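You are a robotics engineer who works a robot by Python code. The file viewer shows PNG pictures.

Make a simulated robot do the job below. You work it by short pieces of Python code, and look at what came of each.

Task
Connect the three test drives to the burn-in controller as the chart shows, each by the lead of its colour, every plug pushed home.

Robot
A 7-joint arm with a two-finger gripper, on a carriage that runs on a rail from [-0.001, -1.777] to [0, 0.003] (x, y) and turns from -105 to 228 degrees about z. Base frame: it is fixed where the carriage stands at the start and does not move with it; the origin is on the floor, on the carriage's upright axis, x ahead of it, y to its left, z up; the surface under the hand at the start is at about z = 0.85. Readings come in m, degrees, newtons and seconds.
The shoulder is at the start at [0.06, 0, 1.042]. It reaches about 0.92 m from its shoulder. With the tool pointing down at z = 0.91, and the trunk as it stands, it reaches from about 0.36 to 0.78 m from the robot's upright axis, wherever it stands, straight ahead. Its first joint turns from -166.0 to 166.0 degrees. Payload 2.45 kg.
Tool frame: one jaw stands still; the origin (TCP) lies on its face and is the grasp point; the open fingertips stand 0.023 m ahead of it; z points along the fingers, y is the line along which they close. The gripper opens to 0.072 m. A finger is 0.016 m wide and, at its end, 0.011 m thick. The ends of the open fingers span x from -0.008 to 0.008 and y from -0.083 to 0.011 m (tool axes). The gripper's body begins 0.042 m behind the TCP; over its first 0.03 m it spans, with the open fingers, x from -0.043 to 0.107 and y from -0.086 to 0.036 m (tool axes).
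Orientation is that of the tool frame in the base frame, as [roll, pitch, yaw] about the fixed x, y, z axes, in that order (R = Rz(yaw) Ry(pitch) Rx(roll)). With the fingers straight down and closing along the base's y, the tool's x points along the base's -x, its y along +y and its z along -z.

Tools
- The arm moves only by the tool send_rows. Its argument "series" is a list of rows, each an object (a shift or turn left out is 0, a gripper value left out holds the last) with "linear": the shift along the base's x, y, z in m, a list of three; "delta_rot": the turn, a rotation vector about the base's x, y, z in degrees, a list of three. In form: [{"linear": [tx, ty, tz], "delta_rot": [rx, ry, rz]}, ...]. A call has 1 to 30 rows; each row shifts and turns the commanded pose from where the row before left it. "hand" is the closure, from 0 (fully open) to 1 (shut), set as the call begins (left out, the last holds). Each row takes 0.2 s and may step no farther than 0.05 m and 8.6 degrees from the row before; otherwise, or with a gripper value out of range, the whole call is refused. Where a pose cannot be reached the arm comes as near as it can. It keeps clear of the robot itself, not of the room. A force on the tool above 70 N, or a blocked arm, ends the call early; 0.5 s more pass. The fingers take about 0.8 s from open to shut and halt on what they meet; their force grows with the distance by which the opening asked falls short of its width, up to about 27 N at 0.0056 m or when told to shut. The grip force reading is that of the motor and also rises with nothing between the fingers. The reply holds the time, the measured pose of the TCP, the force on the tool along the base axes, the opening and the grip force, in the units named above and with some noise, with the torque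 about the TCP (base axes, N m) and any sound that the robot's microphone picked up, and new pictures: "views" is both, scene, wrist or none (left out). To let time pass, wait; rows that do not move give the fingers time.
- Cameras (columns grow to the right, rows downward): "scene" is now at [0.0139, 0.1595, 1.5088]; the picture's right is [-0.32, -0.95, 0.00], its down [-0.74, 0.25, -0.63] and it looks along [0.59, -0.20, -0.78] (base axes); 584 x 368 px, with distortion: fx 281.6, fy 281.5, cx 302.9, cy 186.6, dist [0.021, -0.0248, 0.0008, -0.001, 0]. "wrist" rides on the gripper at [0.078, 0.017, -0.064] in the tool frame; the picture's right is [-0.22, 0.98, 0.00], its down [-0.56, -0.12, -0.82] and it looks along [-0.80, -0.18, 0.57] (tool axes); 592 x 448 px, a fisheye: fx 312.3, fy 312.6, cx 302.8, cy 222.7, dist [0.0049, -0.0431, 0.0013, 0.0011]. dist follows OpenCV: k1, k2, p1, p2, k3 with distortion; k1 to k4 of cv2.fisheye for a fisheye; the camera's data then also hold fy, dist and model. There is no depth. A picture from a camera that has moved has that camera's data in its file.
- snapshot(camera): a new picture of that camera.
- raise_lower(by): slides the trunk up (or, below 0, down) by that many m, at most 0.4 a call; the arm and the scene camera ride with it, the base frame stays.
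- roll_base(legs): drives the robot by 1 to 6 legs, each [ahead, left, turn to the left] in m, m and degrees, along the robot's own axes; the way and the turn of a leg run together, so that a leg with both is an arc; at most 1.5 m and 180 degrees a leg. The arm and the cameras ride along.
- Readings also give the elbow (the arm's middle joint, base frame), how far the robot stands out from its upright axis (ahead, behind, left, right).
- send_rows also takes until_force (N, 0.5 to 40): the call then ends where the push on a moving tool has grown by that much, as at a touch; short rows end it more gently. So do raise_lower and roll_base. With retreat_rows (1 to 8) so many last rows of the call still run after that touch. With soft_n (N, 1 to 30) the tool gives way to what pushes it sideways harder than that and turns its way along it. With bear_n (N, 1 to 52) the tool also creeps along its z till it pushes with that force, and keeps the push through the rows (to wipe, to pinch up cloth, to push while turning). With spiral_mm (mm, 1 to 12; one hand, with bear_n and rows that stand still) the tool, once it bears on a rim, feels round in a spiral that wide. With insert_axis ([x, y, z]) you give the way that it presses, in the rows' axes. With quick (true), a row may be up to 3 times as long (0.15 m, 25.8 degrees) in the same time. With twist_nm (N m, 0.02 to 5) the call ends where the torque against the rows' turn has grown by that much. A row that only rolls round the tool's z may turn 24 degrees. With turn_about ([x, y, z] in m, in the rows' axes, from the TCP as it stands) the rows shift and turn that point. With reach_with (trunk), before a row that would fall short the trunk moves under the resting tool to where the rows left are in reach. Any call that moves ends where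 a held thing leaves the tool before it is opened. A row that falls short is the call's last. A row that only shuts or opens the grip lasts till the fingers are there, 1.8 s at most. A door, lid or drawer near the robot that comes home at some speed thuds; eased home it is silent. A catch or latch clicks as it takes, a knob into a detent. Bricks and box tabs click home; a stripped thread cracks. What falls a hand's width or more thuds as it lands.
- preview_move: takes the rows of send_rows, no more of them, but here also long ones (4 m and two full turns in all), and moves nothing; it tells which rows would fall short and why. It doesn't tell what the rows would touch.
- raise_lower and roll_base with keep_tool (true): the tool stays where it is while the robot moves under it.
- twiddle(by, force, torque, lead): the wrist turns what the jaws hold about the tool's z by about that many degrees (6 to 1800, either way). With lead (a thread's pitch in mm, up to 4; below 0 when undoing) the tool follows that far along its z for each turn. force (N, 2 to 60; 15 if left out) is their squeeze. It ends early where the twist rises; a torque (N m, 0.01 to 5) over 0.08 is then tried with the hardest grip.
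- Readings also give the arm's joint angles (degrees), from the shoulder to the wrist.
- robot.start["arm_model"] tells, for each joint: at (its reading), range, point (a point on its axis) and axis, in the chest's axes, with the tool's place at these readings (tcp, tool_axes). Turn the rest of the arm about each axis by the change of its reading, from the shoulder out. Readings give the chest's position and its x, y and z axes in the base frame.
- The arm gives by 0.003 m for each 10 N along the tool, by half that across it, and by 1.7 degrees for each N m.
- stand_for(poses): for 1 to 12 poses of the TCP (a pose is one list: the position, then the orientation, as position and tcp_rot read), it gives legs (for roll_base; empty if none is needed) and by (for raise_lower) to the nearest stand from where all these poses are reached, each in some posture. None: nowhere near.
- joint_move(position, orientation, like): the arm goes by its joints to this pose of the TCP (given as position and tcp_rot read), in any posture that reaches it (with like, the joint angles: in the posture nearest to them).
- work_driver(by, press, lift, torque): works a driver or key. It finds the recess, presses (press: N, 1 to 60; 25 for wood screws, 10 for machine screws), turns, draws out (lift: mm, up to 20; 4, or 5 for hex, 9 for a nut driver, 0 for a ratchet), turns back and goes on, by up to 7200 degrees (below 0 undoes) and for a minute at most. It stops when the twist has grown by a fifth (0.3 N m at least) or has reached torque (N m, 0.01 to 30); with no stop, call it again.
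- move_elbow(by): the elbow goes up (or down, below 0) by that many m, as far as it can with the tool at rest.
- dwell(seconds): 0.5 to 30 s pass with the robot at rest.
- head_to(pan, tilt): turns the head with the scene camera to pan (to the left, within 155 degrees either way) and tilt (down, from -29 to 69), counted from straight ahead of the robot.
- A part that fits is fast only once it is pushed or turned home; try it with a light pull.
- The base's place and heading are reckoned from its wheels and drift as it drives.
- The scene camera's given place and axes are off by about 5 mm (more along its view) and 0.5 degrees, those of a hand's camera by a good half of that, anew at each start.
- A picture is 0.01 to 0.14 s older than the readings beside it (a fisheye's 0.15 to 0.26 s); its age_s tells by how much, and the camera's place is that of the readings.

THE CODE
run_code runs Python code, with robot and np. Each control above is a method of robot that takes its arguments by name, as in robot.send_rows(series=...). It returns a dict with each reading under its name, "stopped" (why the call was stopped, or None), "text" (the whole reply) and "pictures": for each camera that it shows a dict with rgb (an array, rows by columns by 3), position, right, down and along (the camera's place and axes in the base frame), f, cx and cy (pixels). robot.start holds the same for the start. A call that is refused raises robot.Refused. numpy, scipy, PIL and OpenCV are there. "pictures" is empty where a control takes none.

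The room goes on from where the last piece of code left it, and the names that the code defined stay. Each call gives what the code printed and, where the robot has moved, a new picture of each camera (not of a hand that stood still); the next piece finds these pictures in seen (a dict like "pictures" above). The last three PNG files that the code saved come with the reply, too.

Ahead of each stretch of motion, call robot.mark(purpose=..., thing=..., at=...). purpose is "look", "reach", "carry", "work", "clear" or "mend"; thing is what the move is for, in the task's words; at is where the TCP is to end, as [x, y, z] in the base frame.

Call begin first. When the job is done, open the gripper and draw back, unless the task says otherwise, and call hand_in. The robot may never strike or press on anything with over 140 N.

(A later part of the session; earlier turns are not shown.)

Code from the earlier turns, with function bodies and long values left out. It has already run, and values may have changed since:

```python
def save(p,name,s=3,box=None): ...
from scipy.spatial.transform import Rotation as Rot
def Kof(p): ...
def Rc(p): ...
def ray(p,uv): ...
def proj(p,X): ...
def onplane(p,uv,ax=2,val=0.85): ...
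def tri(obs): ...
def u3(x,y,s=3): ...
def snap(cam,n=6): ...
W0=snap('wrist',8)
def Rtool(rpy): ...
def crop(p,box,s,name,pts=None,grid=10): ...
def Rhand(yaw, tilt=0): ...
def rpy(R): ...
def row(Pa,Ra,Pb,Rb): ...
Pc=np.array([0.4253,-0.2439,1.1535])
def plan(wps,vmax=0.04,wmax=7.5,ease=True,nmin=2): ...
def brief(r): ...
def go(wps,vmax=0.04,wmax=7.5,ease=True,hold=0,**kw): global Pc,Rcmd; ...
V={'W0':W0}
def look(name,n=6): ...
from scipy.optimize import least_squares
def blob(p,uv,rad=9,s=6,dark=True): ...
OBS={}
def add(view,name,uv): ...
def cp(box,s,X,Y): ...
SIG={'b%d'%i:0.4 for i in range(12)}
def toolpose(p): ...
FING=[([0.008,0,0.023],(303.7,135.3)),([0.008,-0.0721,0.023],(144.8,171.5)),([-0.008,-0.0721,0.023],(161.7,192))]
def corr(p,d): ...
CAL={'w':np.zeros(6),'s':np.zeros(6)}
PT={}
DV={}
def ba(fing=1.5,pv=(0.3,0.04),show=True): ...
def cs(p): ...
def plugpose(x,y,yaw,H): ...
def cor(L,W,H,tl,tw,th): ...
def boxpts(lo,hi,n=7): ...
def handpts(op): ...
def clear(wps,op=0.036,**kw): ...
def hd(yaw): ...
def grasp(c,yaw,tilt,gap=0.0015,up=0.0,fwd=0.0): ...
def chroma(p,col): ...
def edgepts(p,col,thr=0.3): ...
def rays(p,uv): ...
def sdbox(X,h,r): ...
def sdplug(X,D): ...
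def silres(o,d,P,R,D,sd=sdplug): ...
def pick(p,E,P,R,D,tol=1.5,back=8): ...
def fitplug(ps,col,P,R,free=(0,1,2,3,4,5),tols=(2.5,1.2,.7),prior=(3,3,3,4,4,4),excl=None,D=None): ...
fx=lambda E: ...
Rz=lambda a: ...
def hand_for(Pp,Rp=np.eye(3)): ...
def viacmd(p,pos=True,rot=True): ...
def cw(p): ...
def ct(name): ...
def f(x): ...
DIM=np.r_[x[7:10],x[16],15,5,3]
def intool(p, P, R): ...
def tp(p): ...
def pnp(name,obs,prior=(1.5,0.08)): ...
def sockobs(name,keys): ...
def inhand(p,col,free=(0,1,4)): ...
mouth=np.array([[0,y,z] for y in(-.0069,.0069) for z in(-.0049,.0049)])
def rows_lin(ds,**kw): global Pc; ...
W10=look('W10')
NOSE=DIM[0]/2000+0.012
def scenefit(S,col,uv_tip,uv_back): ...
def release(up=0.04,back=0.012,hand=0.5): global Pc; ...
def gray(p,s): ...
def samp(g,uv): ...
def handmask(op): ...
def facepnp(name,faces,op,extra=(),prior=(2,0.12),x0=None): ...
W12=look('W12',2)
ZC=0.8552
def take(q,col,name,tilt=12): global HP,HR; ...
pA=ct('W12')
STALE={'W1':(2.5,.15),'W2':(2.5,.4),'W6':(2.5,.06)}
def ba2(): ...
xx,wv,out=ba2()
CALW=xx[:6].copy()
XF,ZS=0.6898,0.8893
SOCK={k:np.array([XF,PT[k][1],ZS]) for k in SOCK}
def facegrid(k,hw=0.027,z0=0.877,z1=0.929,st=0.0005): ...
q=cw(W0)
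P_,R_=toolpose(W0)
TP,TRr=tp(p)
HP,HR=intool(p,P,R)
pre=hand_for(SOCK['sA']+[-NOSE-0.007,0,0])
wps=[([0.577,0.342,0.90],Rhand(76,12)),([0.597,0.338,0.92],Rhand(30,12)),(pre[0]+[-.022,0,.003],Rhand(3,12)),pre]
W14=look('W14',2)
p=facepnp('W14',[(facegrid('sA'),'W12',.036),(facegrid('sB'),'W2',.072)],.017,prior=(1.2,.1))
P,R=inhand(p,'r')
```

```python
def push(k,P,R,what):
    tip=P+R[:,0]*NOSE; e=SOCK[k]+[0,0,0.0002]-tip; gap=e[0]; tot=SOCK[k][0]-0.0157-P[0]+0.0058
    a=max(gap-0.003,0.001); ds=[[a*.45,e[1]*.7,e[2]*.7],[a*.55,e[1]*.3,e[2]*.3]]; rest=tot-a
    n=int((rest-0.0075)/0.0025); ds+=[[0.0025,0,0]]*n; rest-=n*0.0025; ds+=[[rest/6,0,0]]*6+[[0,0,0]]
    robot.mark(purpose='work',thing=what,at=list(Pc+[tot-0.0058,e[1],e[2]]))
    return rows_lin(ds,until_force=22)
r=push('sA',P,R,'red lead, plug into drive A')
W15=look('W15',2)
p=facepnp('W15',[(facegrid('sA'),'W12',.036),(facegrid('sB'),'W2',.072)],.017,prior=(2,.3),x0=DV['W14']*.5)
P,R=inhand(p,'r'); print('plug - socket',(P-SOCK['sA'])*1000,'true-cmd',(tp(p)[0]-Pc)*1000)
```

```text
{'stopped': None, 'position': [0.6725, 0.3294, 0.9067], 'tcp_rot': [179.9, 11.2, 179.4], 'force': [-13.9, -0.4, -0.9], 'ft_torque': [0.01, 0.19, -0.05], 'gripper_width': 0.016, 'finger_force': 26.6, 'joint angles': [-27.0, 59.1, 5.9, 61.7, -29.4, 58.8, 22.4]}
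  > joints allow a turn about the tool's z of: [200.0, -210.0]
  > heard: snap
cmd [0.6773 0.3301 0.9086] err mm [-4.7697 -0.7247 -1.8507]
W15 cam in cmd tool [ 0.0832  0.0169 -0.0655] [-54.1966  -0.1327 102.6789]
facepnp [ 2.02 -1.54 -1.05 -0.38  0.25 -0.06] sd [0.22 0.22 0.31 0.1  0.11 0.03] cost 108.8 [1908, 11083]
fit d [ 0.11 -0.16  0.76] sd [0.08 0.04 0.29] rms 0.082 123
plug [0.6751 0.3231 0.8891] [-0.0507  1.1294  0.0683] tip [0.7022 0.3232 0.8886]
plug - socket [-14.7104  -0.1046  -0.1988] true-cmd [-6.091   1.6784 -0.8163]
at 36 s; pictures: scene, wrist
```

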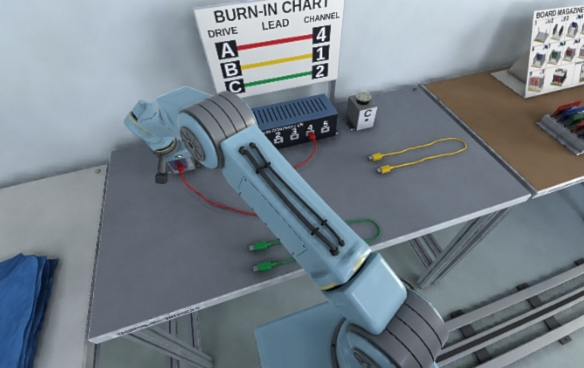

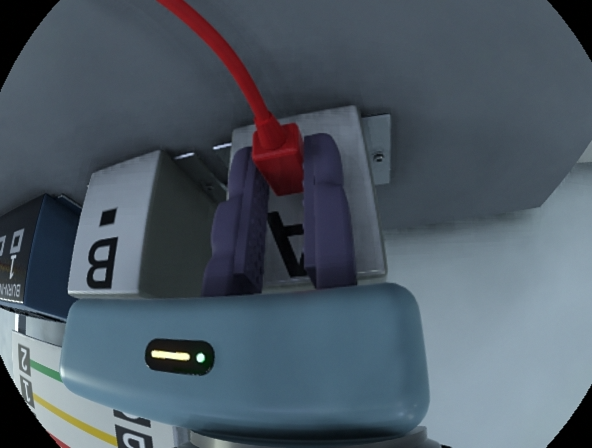

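```python
def tug(r):
    b=-r['force'][0]/2900+0.001
    return rows_lin([[-b*.45,0,0],[-b*.35,0,0],[-b*.2,0,0],[0,0,0],[0,0,0]])
r=tug(r)
W16=look('W16',2)
p=facepnp('W16',[(facegrid('sA'),'W12',.036),(facegrid('sB'),'W2',.072)],.017,prior=(2,.3),x0=DV['W14']*.5)
P,R=inhand(p,'r'); print('plug - socket',(P-SOCK['sA'])*1000)
p=ct('W0'); YP=[]
for a,b in [((317,81),(294,85)),((308,43),(284,48))]:
    a=onplane(p,a,2,ZC); b=onplane(p,b,2,ZC); yaw=np.degrees(np.arctan2(*(a-b)[1::-1]))
    P,R,e=fitplug(p,'y',(a+b)/2,Rz(yaw),free=(0,1,5),tols=(5,3,1.5),prior=(6,6,6,10,10,10)); print(P,rpy(R)); YP.append((P[0],P[1],rpy(R)[2]))
S16=snap('scene',3); crop(S16,(230,90,490,240),6,'a.png',proj(cs(S16),[[q[0],q[1],ZC] for q in YP]))
```

```text
{'stopped': None, 'position': [0.6723, 0.3292, 0.9064], 'tcp_rot': [179.8, 11.8, 179.6], 'force': [-0.6, 3.1, -3.0], 'ft_torque': [0.06, 0.07, 0.07], 'gripper_width': 0.016, 'finger_force': 26.8, 'joint angles': [-27.1, 58.6, 5.8, 62.9, -29.4, 57.3, 23.0]}
  > mean force: [0.44, 2.48, -3.28]
  > joints allow a turn about the tool's z of: [200.0, -210.0]
cmd [0.6715 0.3301 0.9086] err mm [ 0.8234 -0.9247 -2.1507]
W16 cam in cmd tool [ 0.0777  0.0164 -0.0636] [-54.7659   0.1509 102.3924]
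facepnp [ 1.65 -2.33 -1.46 -0.39  0.25 -0.06] sd [0.23 0.22 0.3  0.1  0.11 0.03] cost 102.7 [1925, 11083]
fit d [ 0.13 -0.15  0.79] sd [0.08 0.04 0.29] rms 0.077 121
plug [0.6752 0.323  0.8888] [0.0181 0.5217 0.3799] tip [0.7024 0.3231 0.8886]
plug - socket [-14.5747  -0.2887  -0.478 ]
fit d [-0.01  0.56  0.4 ] sd [0.1  0.06 0.31] rms 0.277 76
[ 0.5476 -0.2686  0.8552] [ 0.      0.     89.4626]
fit d [-0.49  0.05 -0.77] sd [0.09 0.05 0.29] rms 0.256 80
[ 0.4915 -0.2684  0.8552] [ 0.      0.     89.4401]
at 37 s; pictures: scene, wrist, a.png
```

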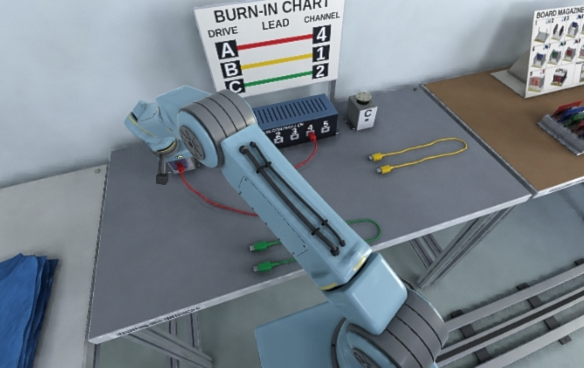

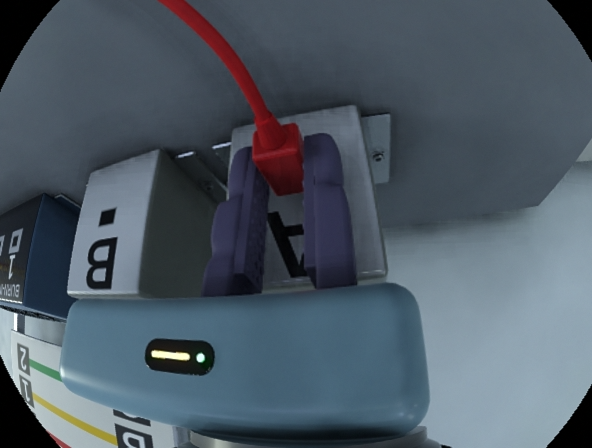

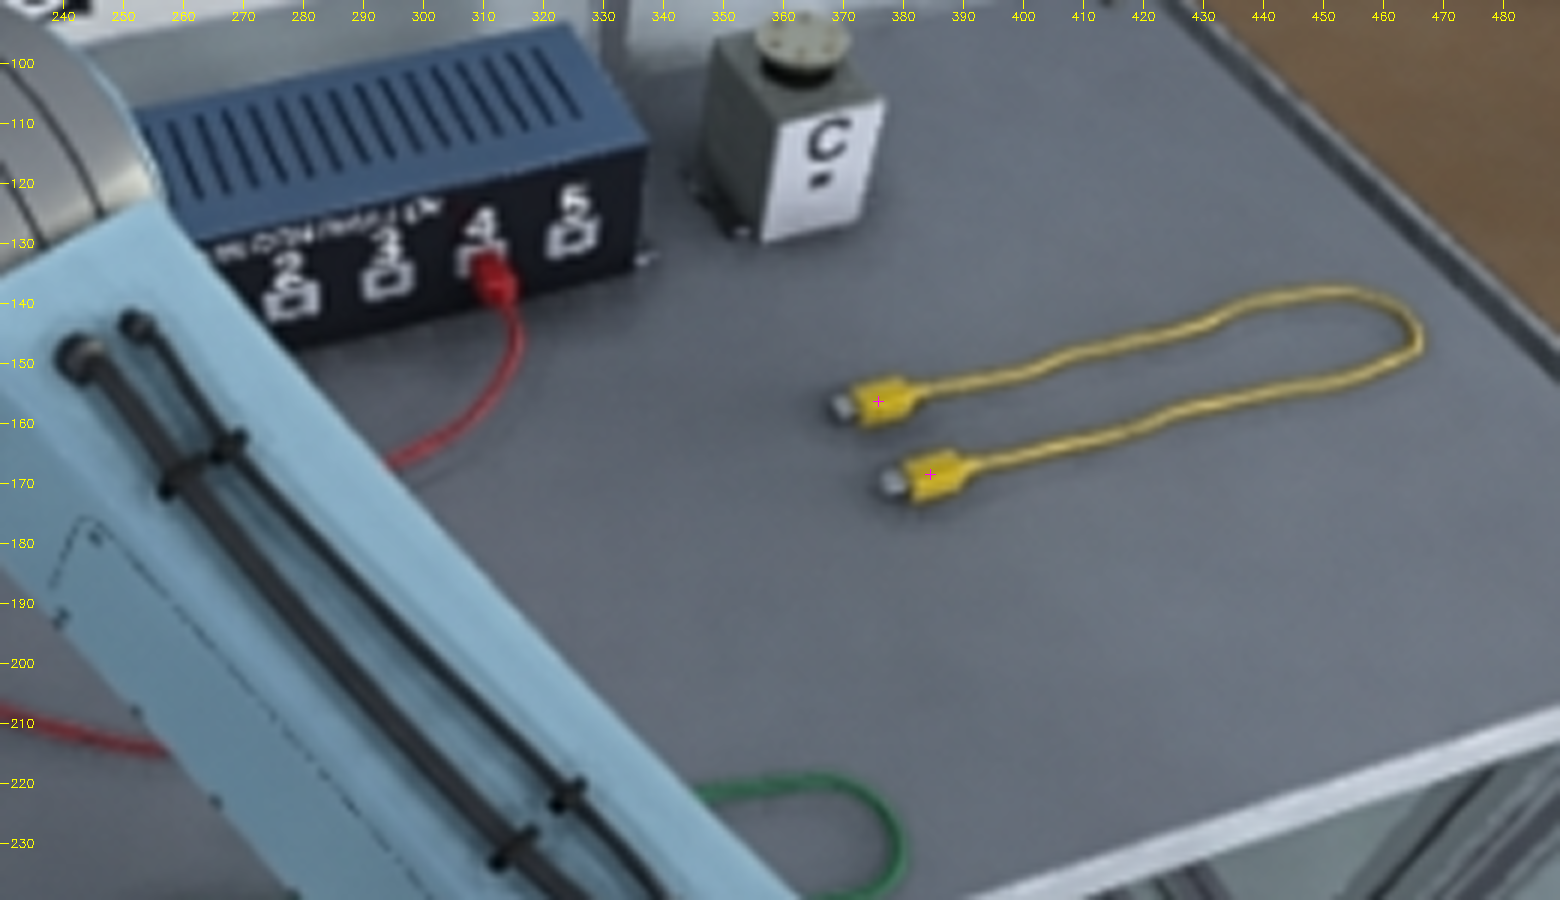

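```python
r=rows_lin([[-0.0011,0,-0.0005],[0,0,0],[0,0,0]])
fm=[l for l in r['text'].split('\n') if 'mean force' in l]; print(fm)
import re
def meanf(r): return np.array(eval(re.search(r'mean force: (\[.*?\])',r['text']).group(1)))
if meanf(r)[0]>1.5:
    robot.mark(purpose='clear',thing='red lead, plug in drive A',at=list(Pc+[-.012,.0035,.04]))
    r=release()
    q=YP[0]; pg=grasp(q,q[2],12,gap=0.006,up=0.032)
    wps=[([0.60,0.20,0.975],Rhand(15,12)),([0.545,-0.19,0.965],Rhand(78,12)),pg]
    clear(wps)
    robot.mark(purpose='reach',thing='yellow lead, first plug',at=list(grasp(q,q[2],12)[0]))
    r=go(wps,hold=1)
    W17=look('W17',2)
    P,R,e=fitplug(cw(W17),'y',np.array([q[0],q[1],ZC]),Rz(q[2]),free=(0,1,2,5),excl=fx,tols=(5,2.5,1.2,.7),prior=(6,4,3,4,4,4)); print(P,rpy(R),(tp(cw(W17))[0]-Pc)*1000)
    crop(W17,(200,30,440,190),6,'a.png',e)
```

```text
{'stopped': None, 'position': [0.6722, 0.3292, 0.9064], 'tcp_rot': [179.7, 11.9, 179.7], 'force': [3.8, 1.5, -2.8], 'ft_torque': [0.05, 0.04, 0.12], 'gripper_width': 0.016, 'finger_force': 27.0, 'joint angles': [-27.1, 58.5, 5.8, 63.1, -29.4, 57.0, 23.1]}
  > mean force: [2.92, 3.02, -3.32]
  > joints allow a turn about the tool's z of: [200.0, -210.0]
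cmd [0.6704 0.3301 0.9081] err mm [ 1.8234 -0.9247 -1.6507]
['mean force: [2.92, 3.02, -3.32]']
{'stopped': None, 'position': [0.6586, 0.3342, 0.9487], 'tcp_rot': [179.7, 11.9, 179.7], 'force': [-0.7, -0.6, -0.4], 'ft_torque': [-0.01, 0.02, 0.0], 'gripper_width': 0.036, 'finger_force': 0.1, 'joint angles': [-27.9, 54.0, 5.6, 65.2, -29.5, 59.9, 22.5]}
  > joints allow a turn about the tool's z of: [210.0, -210.0]
cmd [0.6584 0.3336 0.9481] err mm [0.2234 0.5753 0.6493]
[('A', 26), ('B', 37), ('B', 52), ('B', 64), ('ctl', 73), ('ctl', 72), ('ctl', 75), ('ctl', 77), ('ctl', 78), ('ctl', 80), ('ctl', 81), ('ctl', 84), ('ctl', 87), ('ctl', 89), ('ctl', 89), ('C', 82), ('C', 75), ('C', 74)] every row is in reach
{'stopped': None, 'position': [0.5331, -0.272, 0.9071], 'tcp_rot': [179.9, 11.8, -90.8], 'force': [-0.9, -0.7, 0.0], 'ft_torque': [-0.01, 0.0, 0.0], 'gripper_width': 0.036, 'finger_force': 0.0, 'joint angles': [57.5, 52.7, 39.9, 91.5, -42.3, 61.7, -117.5]}
  > joints allow a turn about the tool's z of: [360.0, -60.0]
cmd [ 0.5331 -0.2726  0.9067] [-180.       12.      -90.5374] err mm [0.002  0.5917 0.4393] 19 rows
W17 cam in cmd tool [ 0.078   0.0182 -0.0648] [-54.87     0.0985 102.7886]
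fit d [ 0.71  0.71 -0.59  0.34] sd [0.21 0.07 0.21 0.17] rms 0.074 181
[ 0.5469 -0.2679  0.8546] [ 0.      0.     89.8062] [-0.1117  0.367   0.9014]
at 44 s; pictures: scene, wrist, a.png
```

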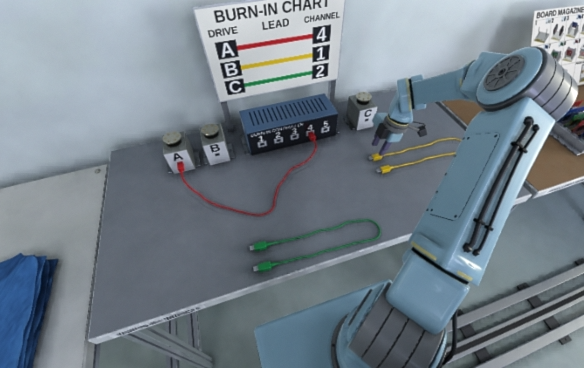

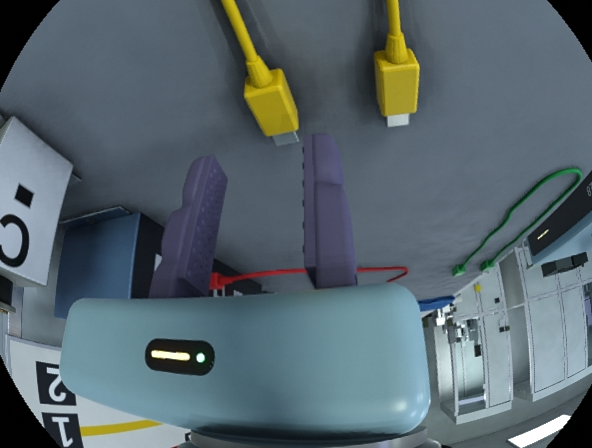

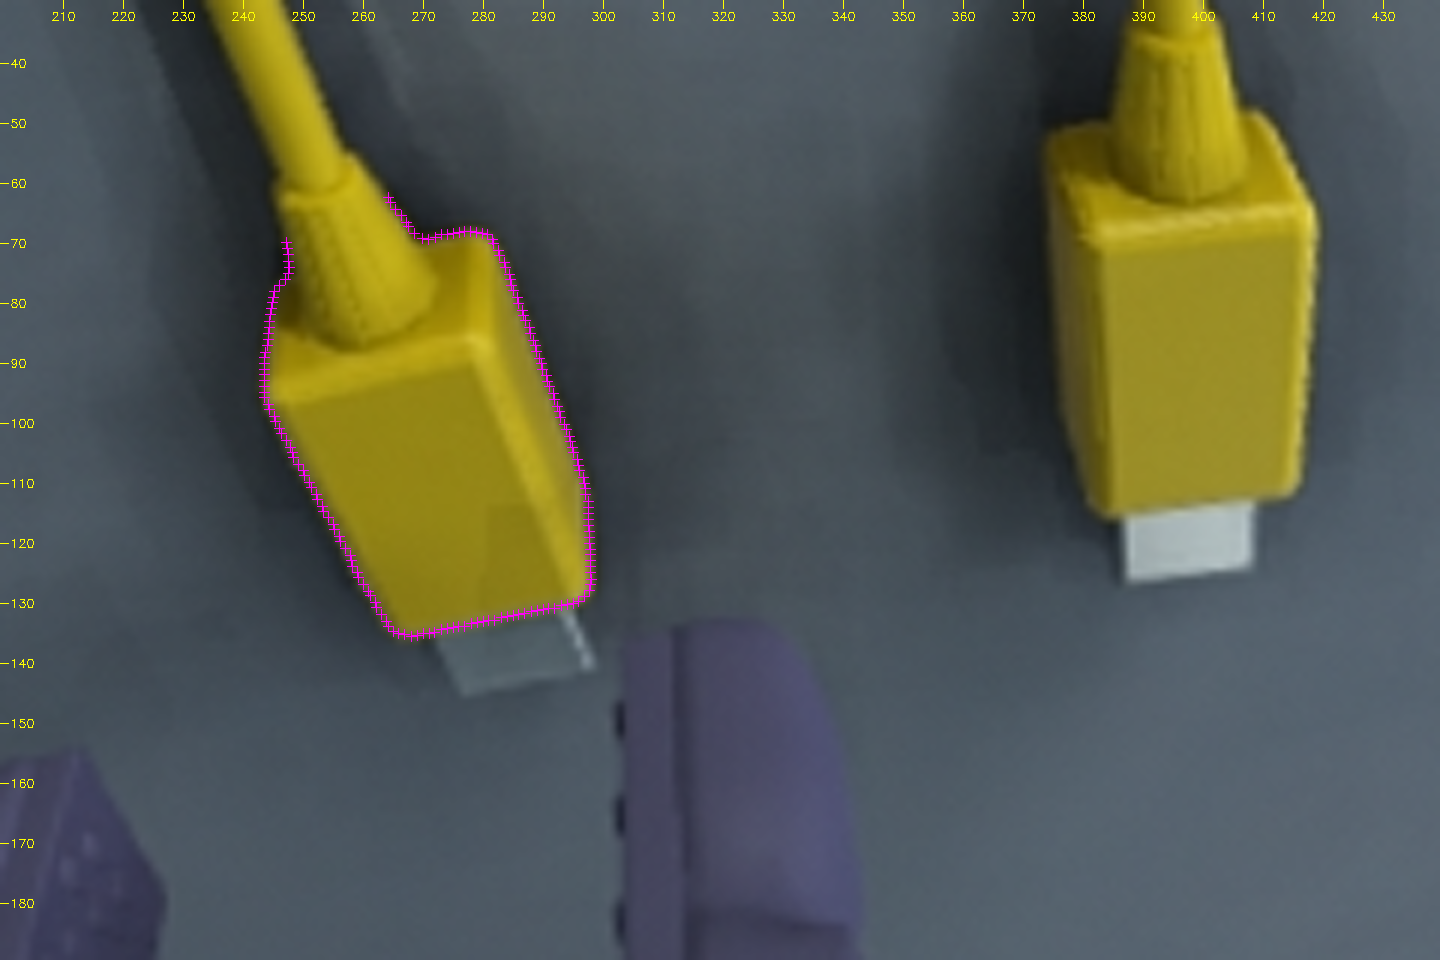

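```python
take((0.547,-0.2683,89.8),'y','W18')
print('sC',blob(W17,(25,195),13),proj(cw(W17),SOCK['sC']))
pre=hand_for(SOCK['s1']+[-NOSE-0.007,0,0])
wps=[([0.536,-0.255,0.915],Rhand(89,12)),([0.535,-0.09,0.95],Rhand(62,12)),([0.575,0.06,0.932],Rhand(18,12)),(pre[0]+[-.022,0,.003],Rhand(2,12)),pre]
clear(wps,op=0.017,vmax=0.03)
```

```text
{'stopped': None, 'position': [0.5362, -0.2731, 0.8751], 'tcp_rot': [179.7, 12.0, -90.3], 'force': [0.6, -0.7, 0.1], 'ft_torque': [-0.03, -0.01, -0.01], 'gripper_width': 0.036, 'finger_force': 0.0, 'joint angles': [56.4, 55.8, 38.4, 90.9, -43.1, 58.7, -116.5]}
  > joints allow a turn about the tool's z of: [360.0, -60.0]
cmd [ 0.537  -0.2734  0.8747] [-180.    12.   -90.2] err mm [-0.7822  0.2803  0.4393] 5 rows
{'stopped': None, 'position': [0.5362, -0.273, 0.8753], 'tcp_rot': [179.8, 12.0, -90.3], 'force': [0.1, 0.3, 0.2], 'ft_torque': [0.03, -0.01, 0.03], 'gripper_width': 0.0159, 'finger_force': 26.6, 'joint angles': [56.4, 55.8, 38.4, 90.9, -43.1, 58.7, -116.5]}
  > mean force: [0.24, -0.2, 0.02]
  > joints allow a turn about the tool's z of: [360.0, -60.0]
W18 cam in cmd tool [ 0.0791  0.0192 -0.0649] [-54.875   -0.0263 102.6923]
fit d [2.6  0.09 0.19 0.87] sd [0.3  0.12 0.22 0.28] rms 0.08 110
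in hand [-0.0035 -0.0084  0.0205] [-179.8148  -11.9986  179.1093]
sC [ 23.7142 195.4874] [ 23.0477 196.7746]
[('C', 69), ('C', 71), ('C', 76), ('ctl', 78), ('ctl', 81), ('ctl', 83), ('ctl', 85), ('ctl', 86), ('ctl', 86), ('ctl', 84), ('ctl', 81), ('ctl', 78), ('ctl', 75), ('ctl', 70), ('ctl', 61), ('ctl', 44), ('ctl', 27), ('ctl', 18)] every row is in reach
at 46 s; pictures: scene, wrist, a.png
```

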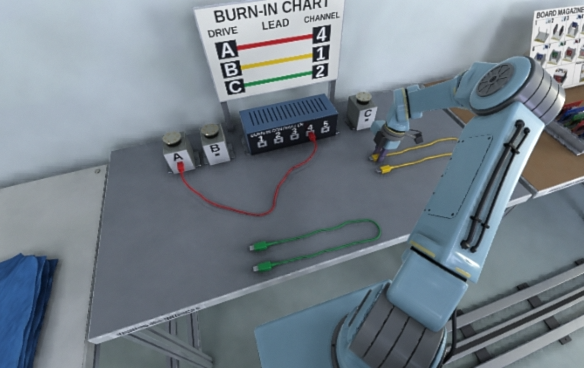

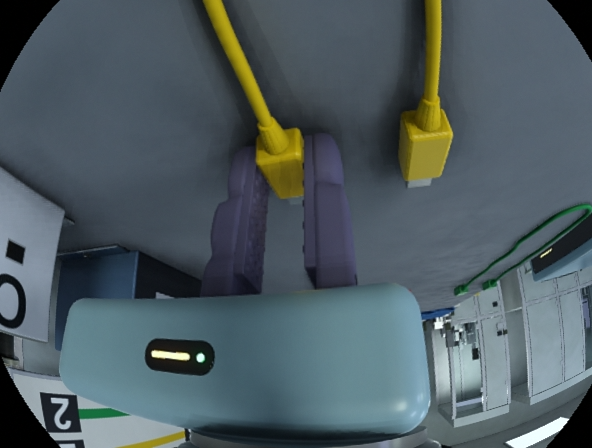

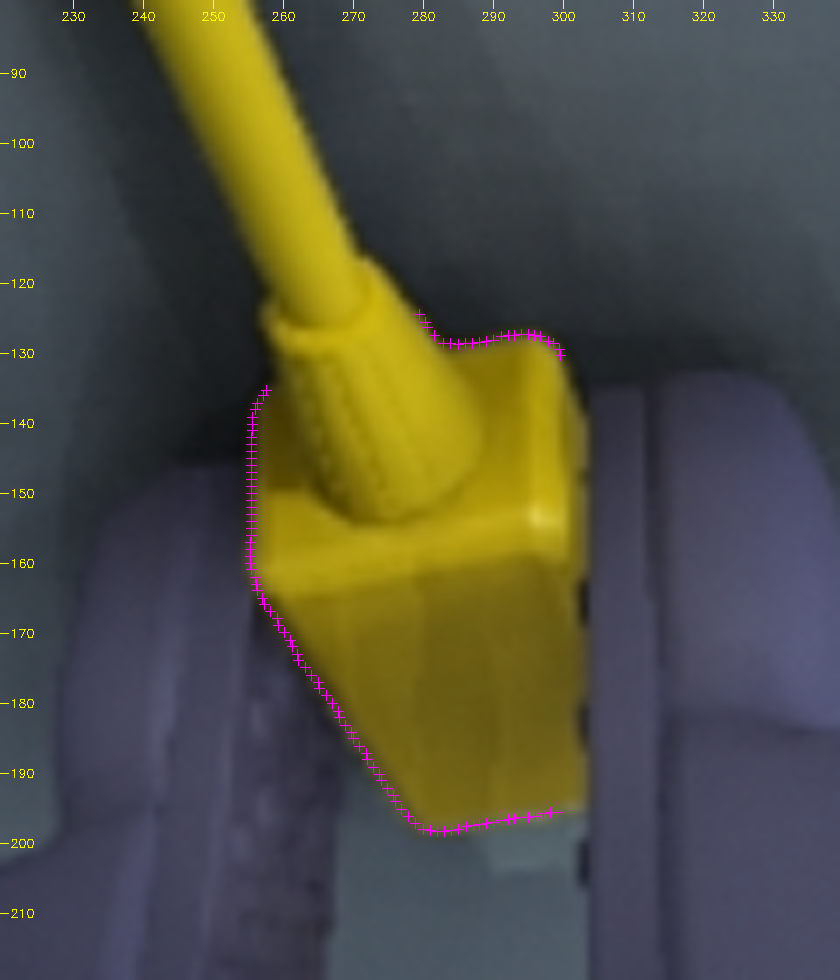

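```python
HR=Rot.from_euler('xyz',[-179.9,-12,179.45],degrees=True).as_matrix()
pre=hand_for(SOCK['s1']+[-NOSE-0.007,0,0]); wps[-1]=pre; wps[-2]=(pre[0]+[-.022,0,.003],Rhand(2,12))
robot.mark(purpose='carry',thing='yellow lead, plug to channel 1',at=list(hand_for(SOCK['s1']+[-NOSE,0,0])[0]))
r=go(wps,vmax=0.03,hold=2)
W19=look('W19',2); print({k:proj(cw(W19),SOCK[k]) for k in SOCK})
save(W19,'a.png',2)
```

```text
{'stopped': None, 'position': [0.6478, 0.0793, 0.9097], 'tcp_rot': [179.9, 12.0, 179.3], 'force': [0.9, 0.1, 0.0], 'ft_torque': [0.03, 0.01, 0.05], 'gripper_width': 0.0159, 'finger_force': 26.9, 'joint angles': [-6.2, 44.8, 3.1, 93.9, -16.9, 34.6, 6.6]}
  > mean force: [-0.08, 0.26, -0.2]
  > joints allow a turn about the tool's z of: [240.0, -210.0]
cmd [0.648  0.0791 0.9086] [179.9853  12.0004 179.459 ] err mm [-0.1992  0.1567  1.1247] 20 rows
W19 cam in cmd tool [ 0.0803  0.0179 -0.066 ] [-54.9155   0.0047 102.7568]
{'s1': array([307.5151, 201.0544]), 's2': array([211.0706, 216.2007]), 's3': array([138.3991, 228.5957]), 's4': array([ 87.918 , 237.8232]), 's5': array([ 53.3702, 244.5161]), 'sA': array([637.5504, 162.3344]), 'sB': array([555.0422, 169.0725]), 'sC': array([  1.5448, 255.3725])}
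at 51 s; pictures: scene, wrist, a.png
```

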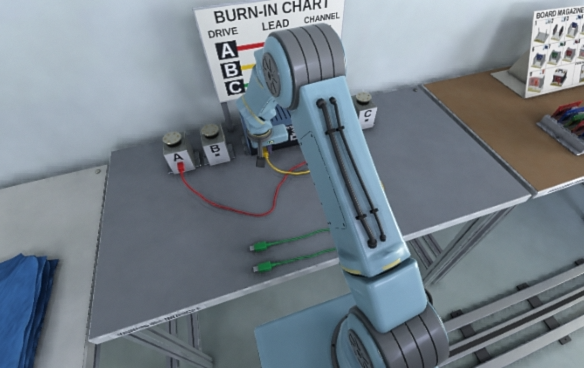

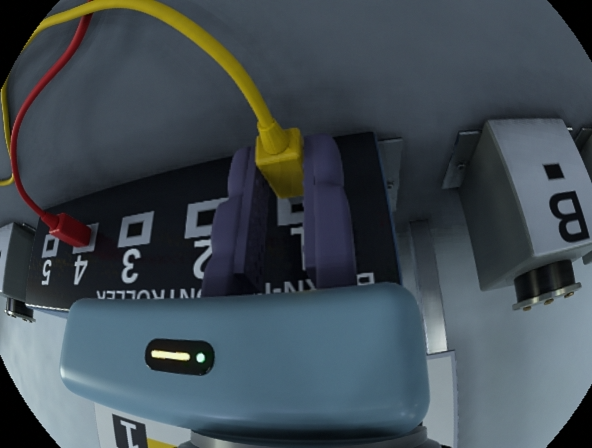

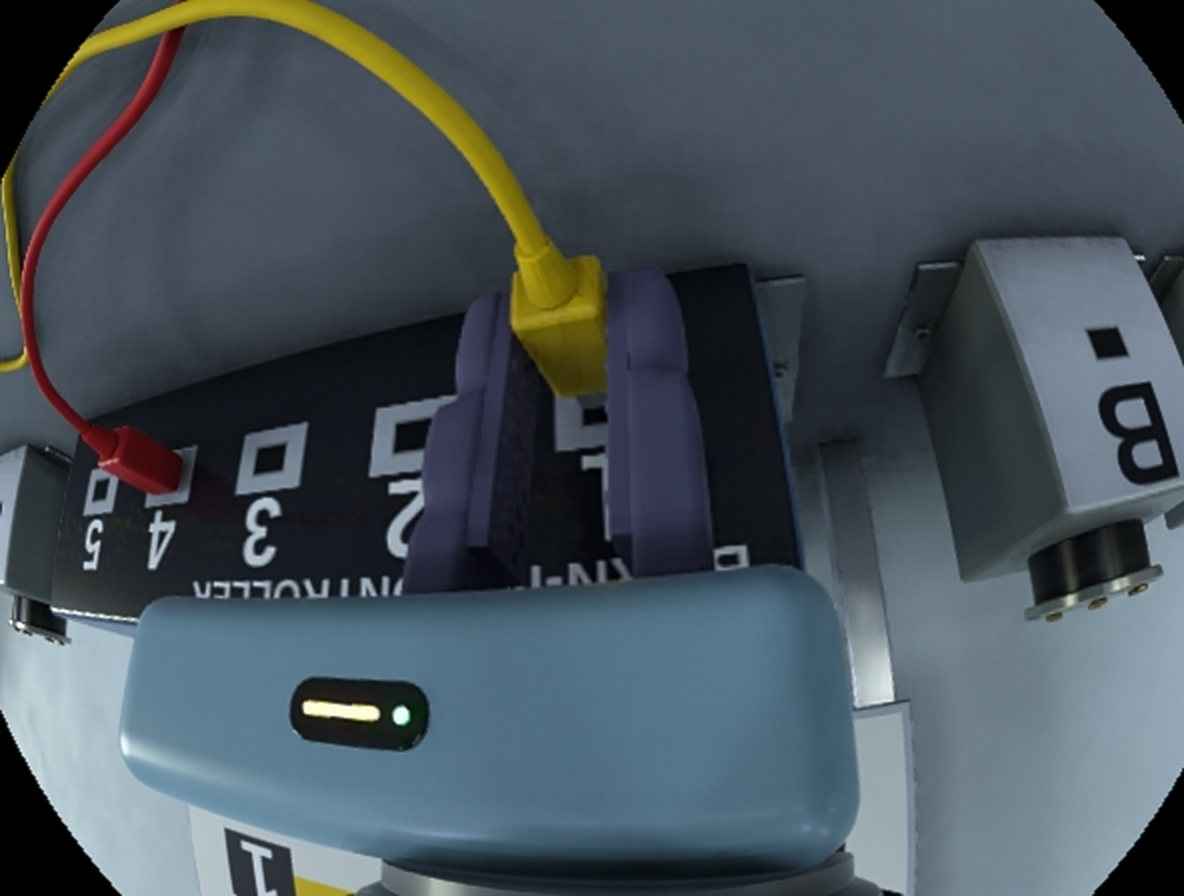

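```python
p=pnp('W19',[(SOCK[k],blob(W19,uv,rd)) for k,uv,rd in [('s3',(135,229),12),('s5',(49.5,245),7),('sB',(553.5,171),14)]],prior=(1.5,.1))
P,R=inhand(p,'y'); print('socket',SOCK['s1'],'true-cmd',(tp(p)[0]-Pc)*1000)
P3,R3=inhand(p,'y',free=(0,1,2,4,5))
crop(W19,(170,120,330,250),9,'a.png',np.r_[proj(p,SOCK['s1']+mouth),proj(p,SOCK['s2']+mouth)])
```

```text
pnp [ 1.35 -0.72  0.77 -0.    0.31 -0.22] res px [-0.13  0.09  0.27 -0.01  0.04 -0.08]
fit d [ 0.04 -0.25  0.28] sd [0.08 0.04 0.3 ] rms 0.084 112
plug [0.6544 0.072  0.8901] [-0.1075  0.3071  0.119 ] tip [0.6816 0.072  0.8899]
socket [0.6898 0.0707 0.8893] true-cmd [-1.2622  1.6009  0.7702]
fit d [ 0.03 -0.27 -0.    0.32 -0.13] sd [0.5  0.19 0.37 0.57 0.3 ] rms 0.082 114
plug [0.6544 0.072  0.8901] [-0.1079  0.3465 -0.0096] tip [0.6816 0.072  0.8899]
at 51 s; pictures: a.png
```

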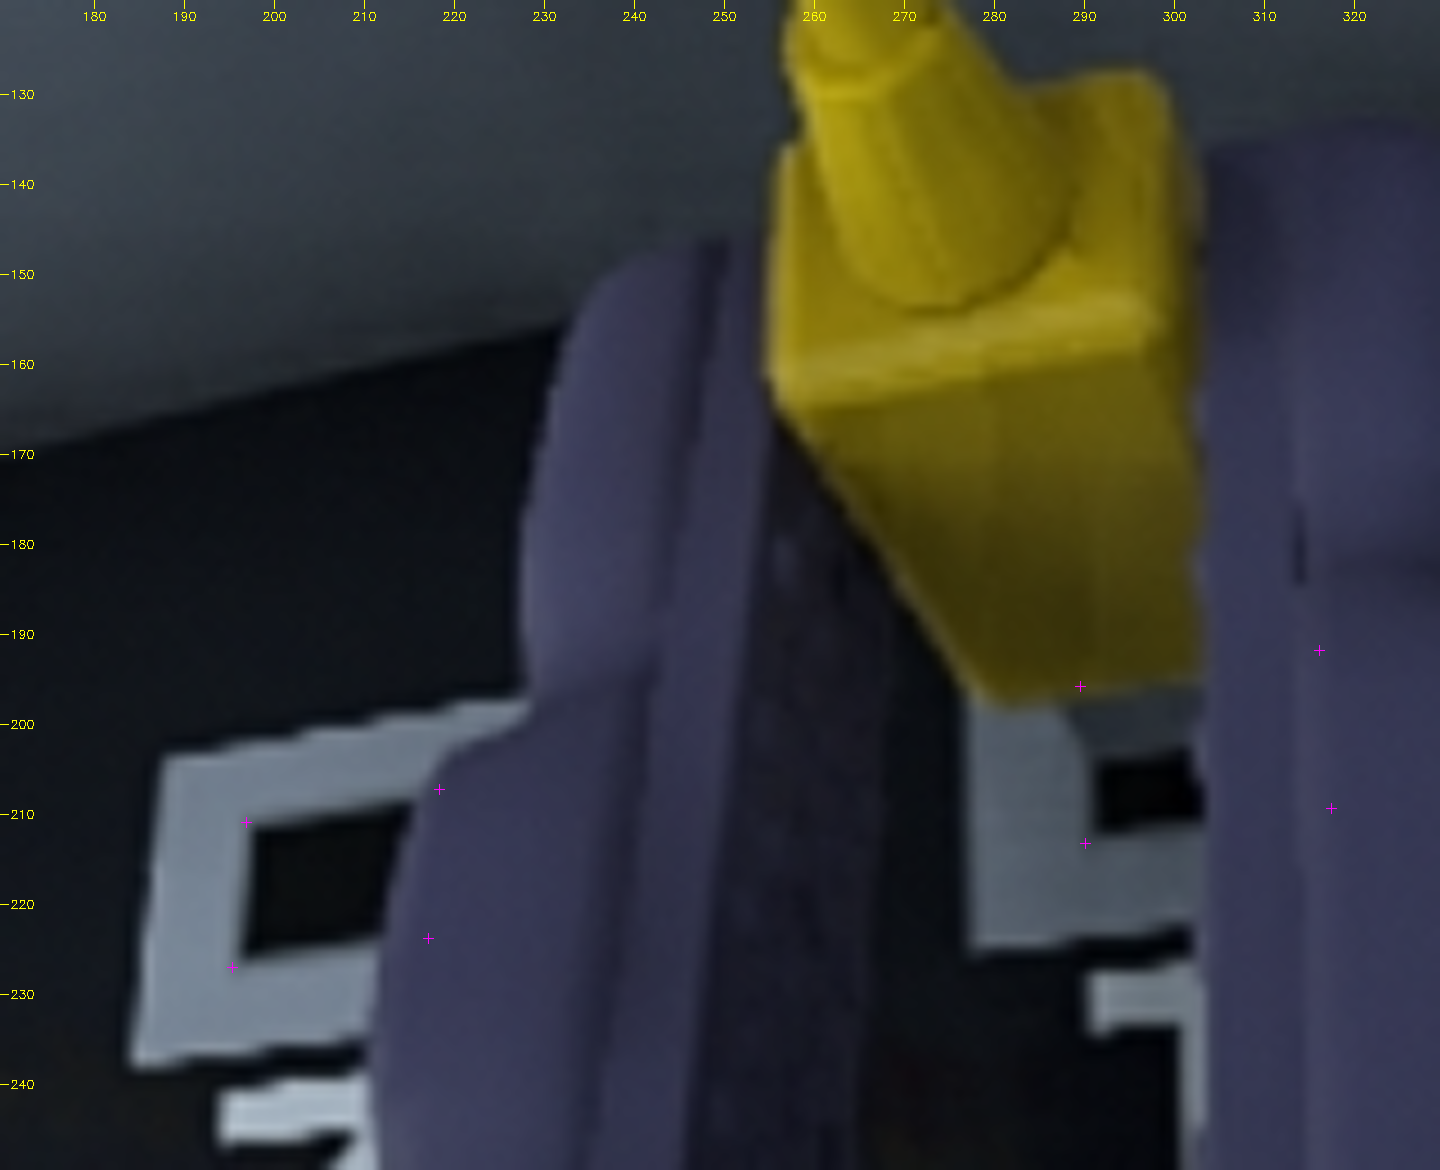

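```python
def tug(r):
    b=-r['force'][0]/2750+0.0012
    return rows_lin([[-b*.45,0,0],[-b*.35,0,0],[-b*.2,0,0],[0,0,0],[0,0,0]])
r=push('s1',P,R,'yellow lead, plug into channel 1')
W20=look('W20',2)
def pnp_auto(name,keys,prior=(2,.3)):
    p=V[name]; o=[]
    for k,rd in keys:
        uv=proj(cw(p),SOCK[k]); g=gray(p,1.5); u,v=int(round(uv[0])),int(round(uv[1])); w=min(5,rd//3+1)
        sub=g[v-w:v+w+1,u-w:u+w+1]; i,j=np.unravel_index(sub.argmin(),sub.shape); o.append((SOCK[k],blob(p,(u-w+j,v-w+i),rd)))
    return pnp(name,o,prior)
if 'snap' in r['text'] and not r['stopped']: r=tug(r)
W21=look('W21',2); print({k:proj(cw(W21),SOCK[k]) for k in SOCK}); save(W21,'a.png',2)
```

```text
{'stopped': None, 'position': [0.6689, 0.0778, 0.909], 'tcp_rot': [179.9, 11.3, 179.1], 'force': [-15.2, 1.0, 0.6], 'ft_torque': [0.01, 0.2, -0.05], 'gripper_width': 0.0159, 'finger_force': 27.1, 'joint angles': [-5.6, 47.4, 3.5, 88.0, -17.6, 39.2, 4.3]}
  > joints allow a turn about the tool's z of: [240.0, -200.0]
  > heard: snap
cmd [0.6735 0.0778 0.9081] err mm [-4.5775  0.0395  0.8627]
W20 cam in cmd tool [ 0.0819  0.0184 -0.0671] [-54.2582  -0.142  102.8001]
{'stopped': None, 'position': [0.6686, 0.0777, 0.9087], 'tcp_rot': [179.8, 12.0, 179.5], 'force': [3.0, 0.6, -2.8], 'ft_torque': [0.04, 0.0, 0.09], 'gripper_width': 0.0159, 'finger_force': 26.9, 'joint angles': [-5.6, 47.0, 3.5, 88.9, -17.4, 37.7, 4.6]}
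  > mean force: [3.74, 1.44, -2.3]
  > joints allow a turn about the tool's z of: [240.0, -200.0]
cmd [0.6668 0.0778 0.9081] err mm [ 1.8497 -0.0605  0.5627]
W21 cam in cmd tool [ 0.0772  0.0171 -0.0642] [-55.0257   0.0084 102.4974]
{'s1': array([300.6842, 180.7333]), 's2': array([192.5128, 199.7759]), 's3': array([116.1635, 215.5925]), 's4': array([ 66.6275, 227.2355]), 's5': array([ 34.4772, 235.5817]), 'sA': array([648.8946, 150.0128]), 'sB': array([573.2638, 150.0599]), 'sC': array([-11.2249, 249.0198])}
at 55 s; pictures: scene, wrist, a.png
```

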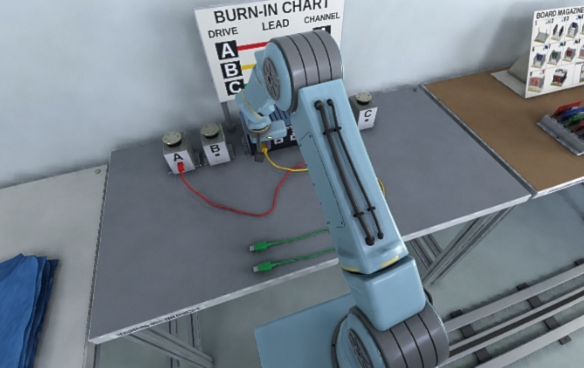

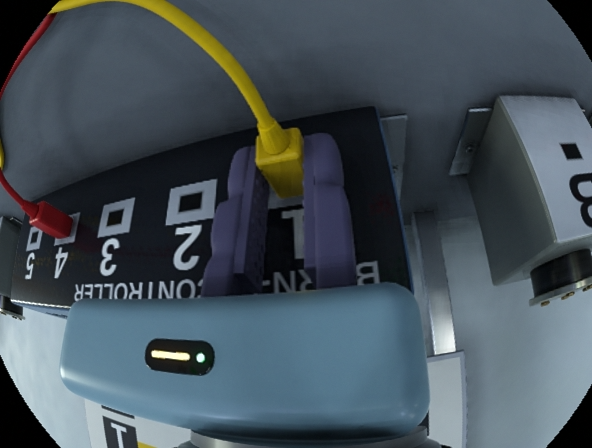

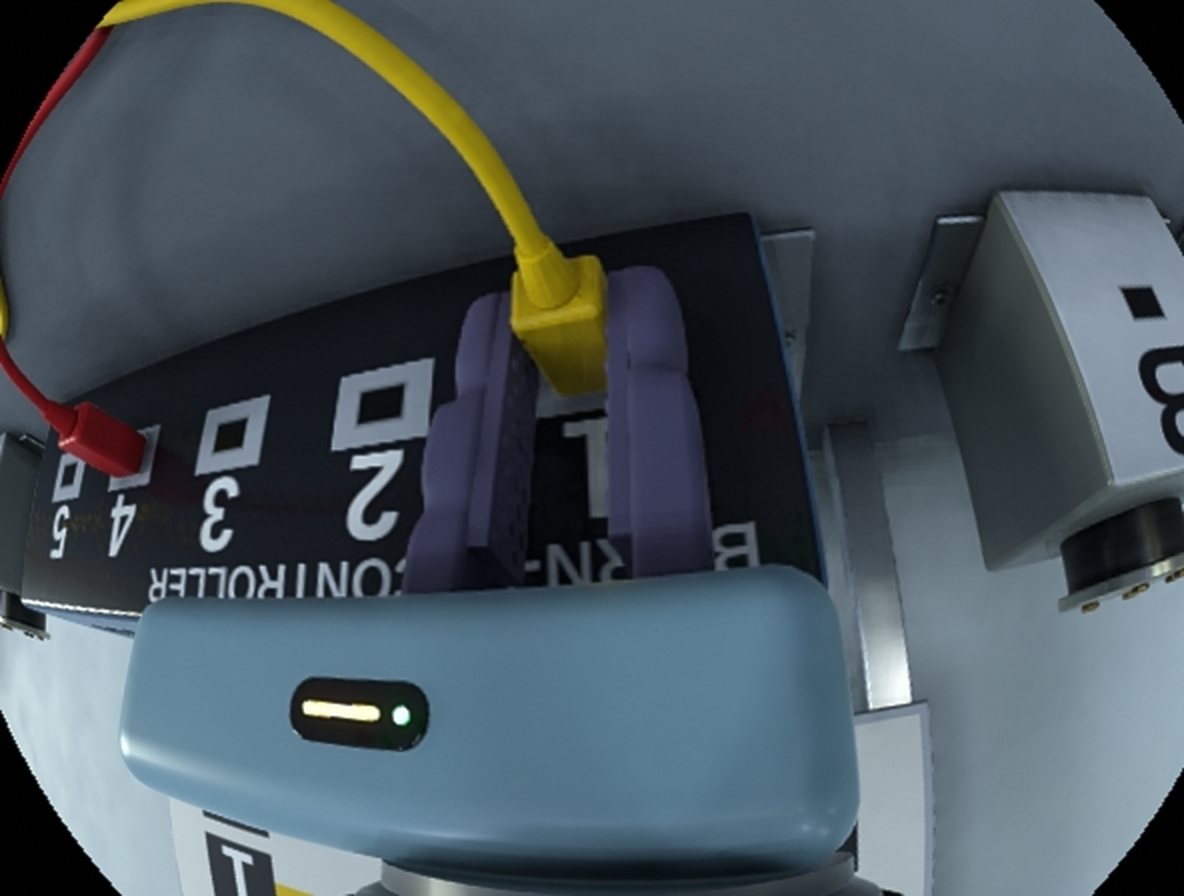

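```python
p=pnp('W21',[(SOCK[k],blob(W21,uv,rd)) for k,uv,rd in [('s3',(114.5,217),12),('s2',(190,202),18),('sB',(570.5,150.5),14)]],prior=(1.5,.1))
P,R=inhand(p,'y'); print('plug - socket',(P-SOCK['s1'])*1000)
S21=snap('scene',3); crop(S21,(240,110,420,250),8,'a.png'); print(onplane(cs(S21),(381,186),2,ZC))
```

```text
pnp [ 1.41 -0.68 -0.75  0.03  0.03  0.09] res px [ 0.06  0.04 -0.05 -0.1   0.03  0.06]
fit d [-0.33 -0.09  0.51] sd [0.08 0.04 0.3 ] rms 0.103 109
plug [0.6749 0.0702 0.8894] [ 0.0004  0.4289 -0.001 ] tip [0.702  0.0702 0.8892]
plug - socket [-14.9178  -0.4699   0.057 ]
[ 0.4343 -0.2252  0.8552]
at 55 s; pictures: a.png
```

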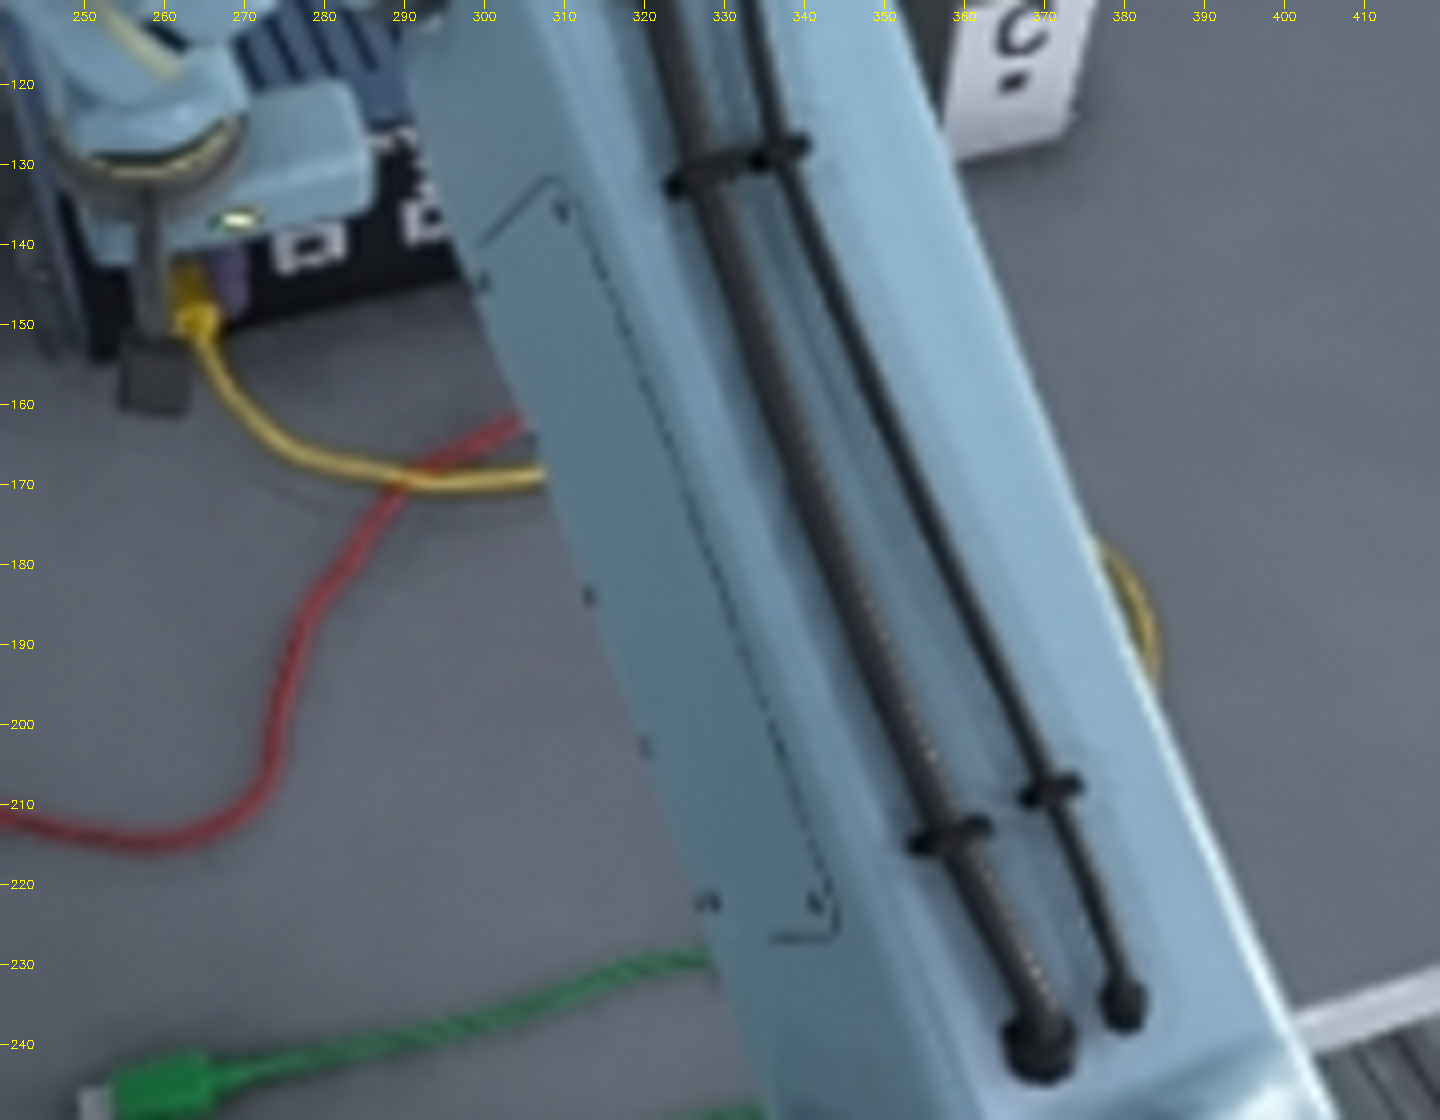

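```python
robot.mark(purpose='clear',thing='yellow lead, plug in channel 1',at=list(Pc+[-.012,.0035,.04]))
r=release()
wps=[([0.57,0.0,0.985],Rhand(25,12)),([0.47,-0.13,0.985],Rhand(65,12))]
clear(wps)
robot.mark(purpose='reach',thing='yellow lead, second plug',at=[0.43,-0.12,0.875])
r=go(wps,hold=1)
W22=look('W22',2); S22=snap('scene',3); crop(S22,(240,110,420,250),8,'a.png'); save(W22,'b.png',2)
```

```text
{'stopped': None, 'position': [0.6559, 0.0812, 0.9479], 'tcp_rot': [179.8, 11.9, 179.4], 'force': [0.9, -0.3, -0.3], 'ft_torque': [0.0, 0.03, 0.0], 'gripper_width': 0.036, 'finger_force': 0.1, 'joint angles': [-6.0, 42.1, 3.5, 91.1, -17.8, 40.9, 3.9]}
  > joints allow a turn about the tool's z of: [280.0, -200.0]
cmd [0.6548 0.0813 0.9481] err mm [ 1.1497 -0.0605 -0.2373]
[('ctl', 32), ('ctl', 47), ('ctl', 66), ('ctl', 84), ('ctl', 99), ('ctl', 114), ('ctl', 126), ('ctl', 136), ('ctl', 146), ('ctl', 154), ('ctl', 158)] every row is in reach
{'stopped': None, 'position': [0.4696, -0.1304, 0.985], 'tcp_rot': [-179.9, 12.0, -114.8], 'force': [-0.3, -0.5, 1.0], 'ft_torque': [-0.01, 0.02, 0.0], 'gripper_width': 0.036, 'finger_force': 0.0, 'joint angles': [52.6, 28.8, 38.5, 118.7, -20.4, 42.6, -86.7]}
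  > joints allow a turn about the tool's z of: [360.0, -120.0]
cmd [ 0.47  -0.13   0.985] [ 180.   12. -115.] err mm [-0.4 -0.4  0. ] 12 rows
W22 cam in cmd tool [ 0.0787  0.0173 -0.0655] [-55.0716  -0.2433 102.3834]
at 60 s; pictures: scene, wrist, a.png, b.png
```

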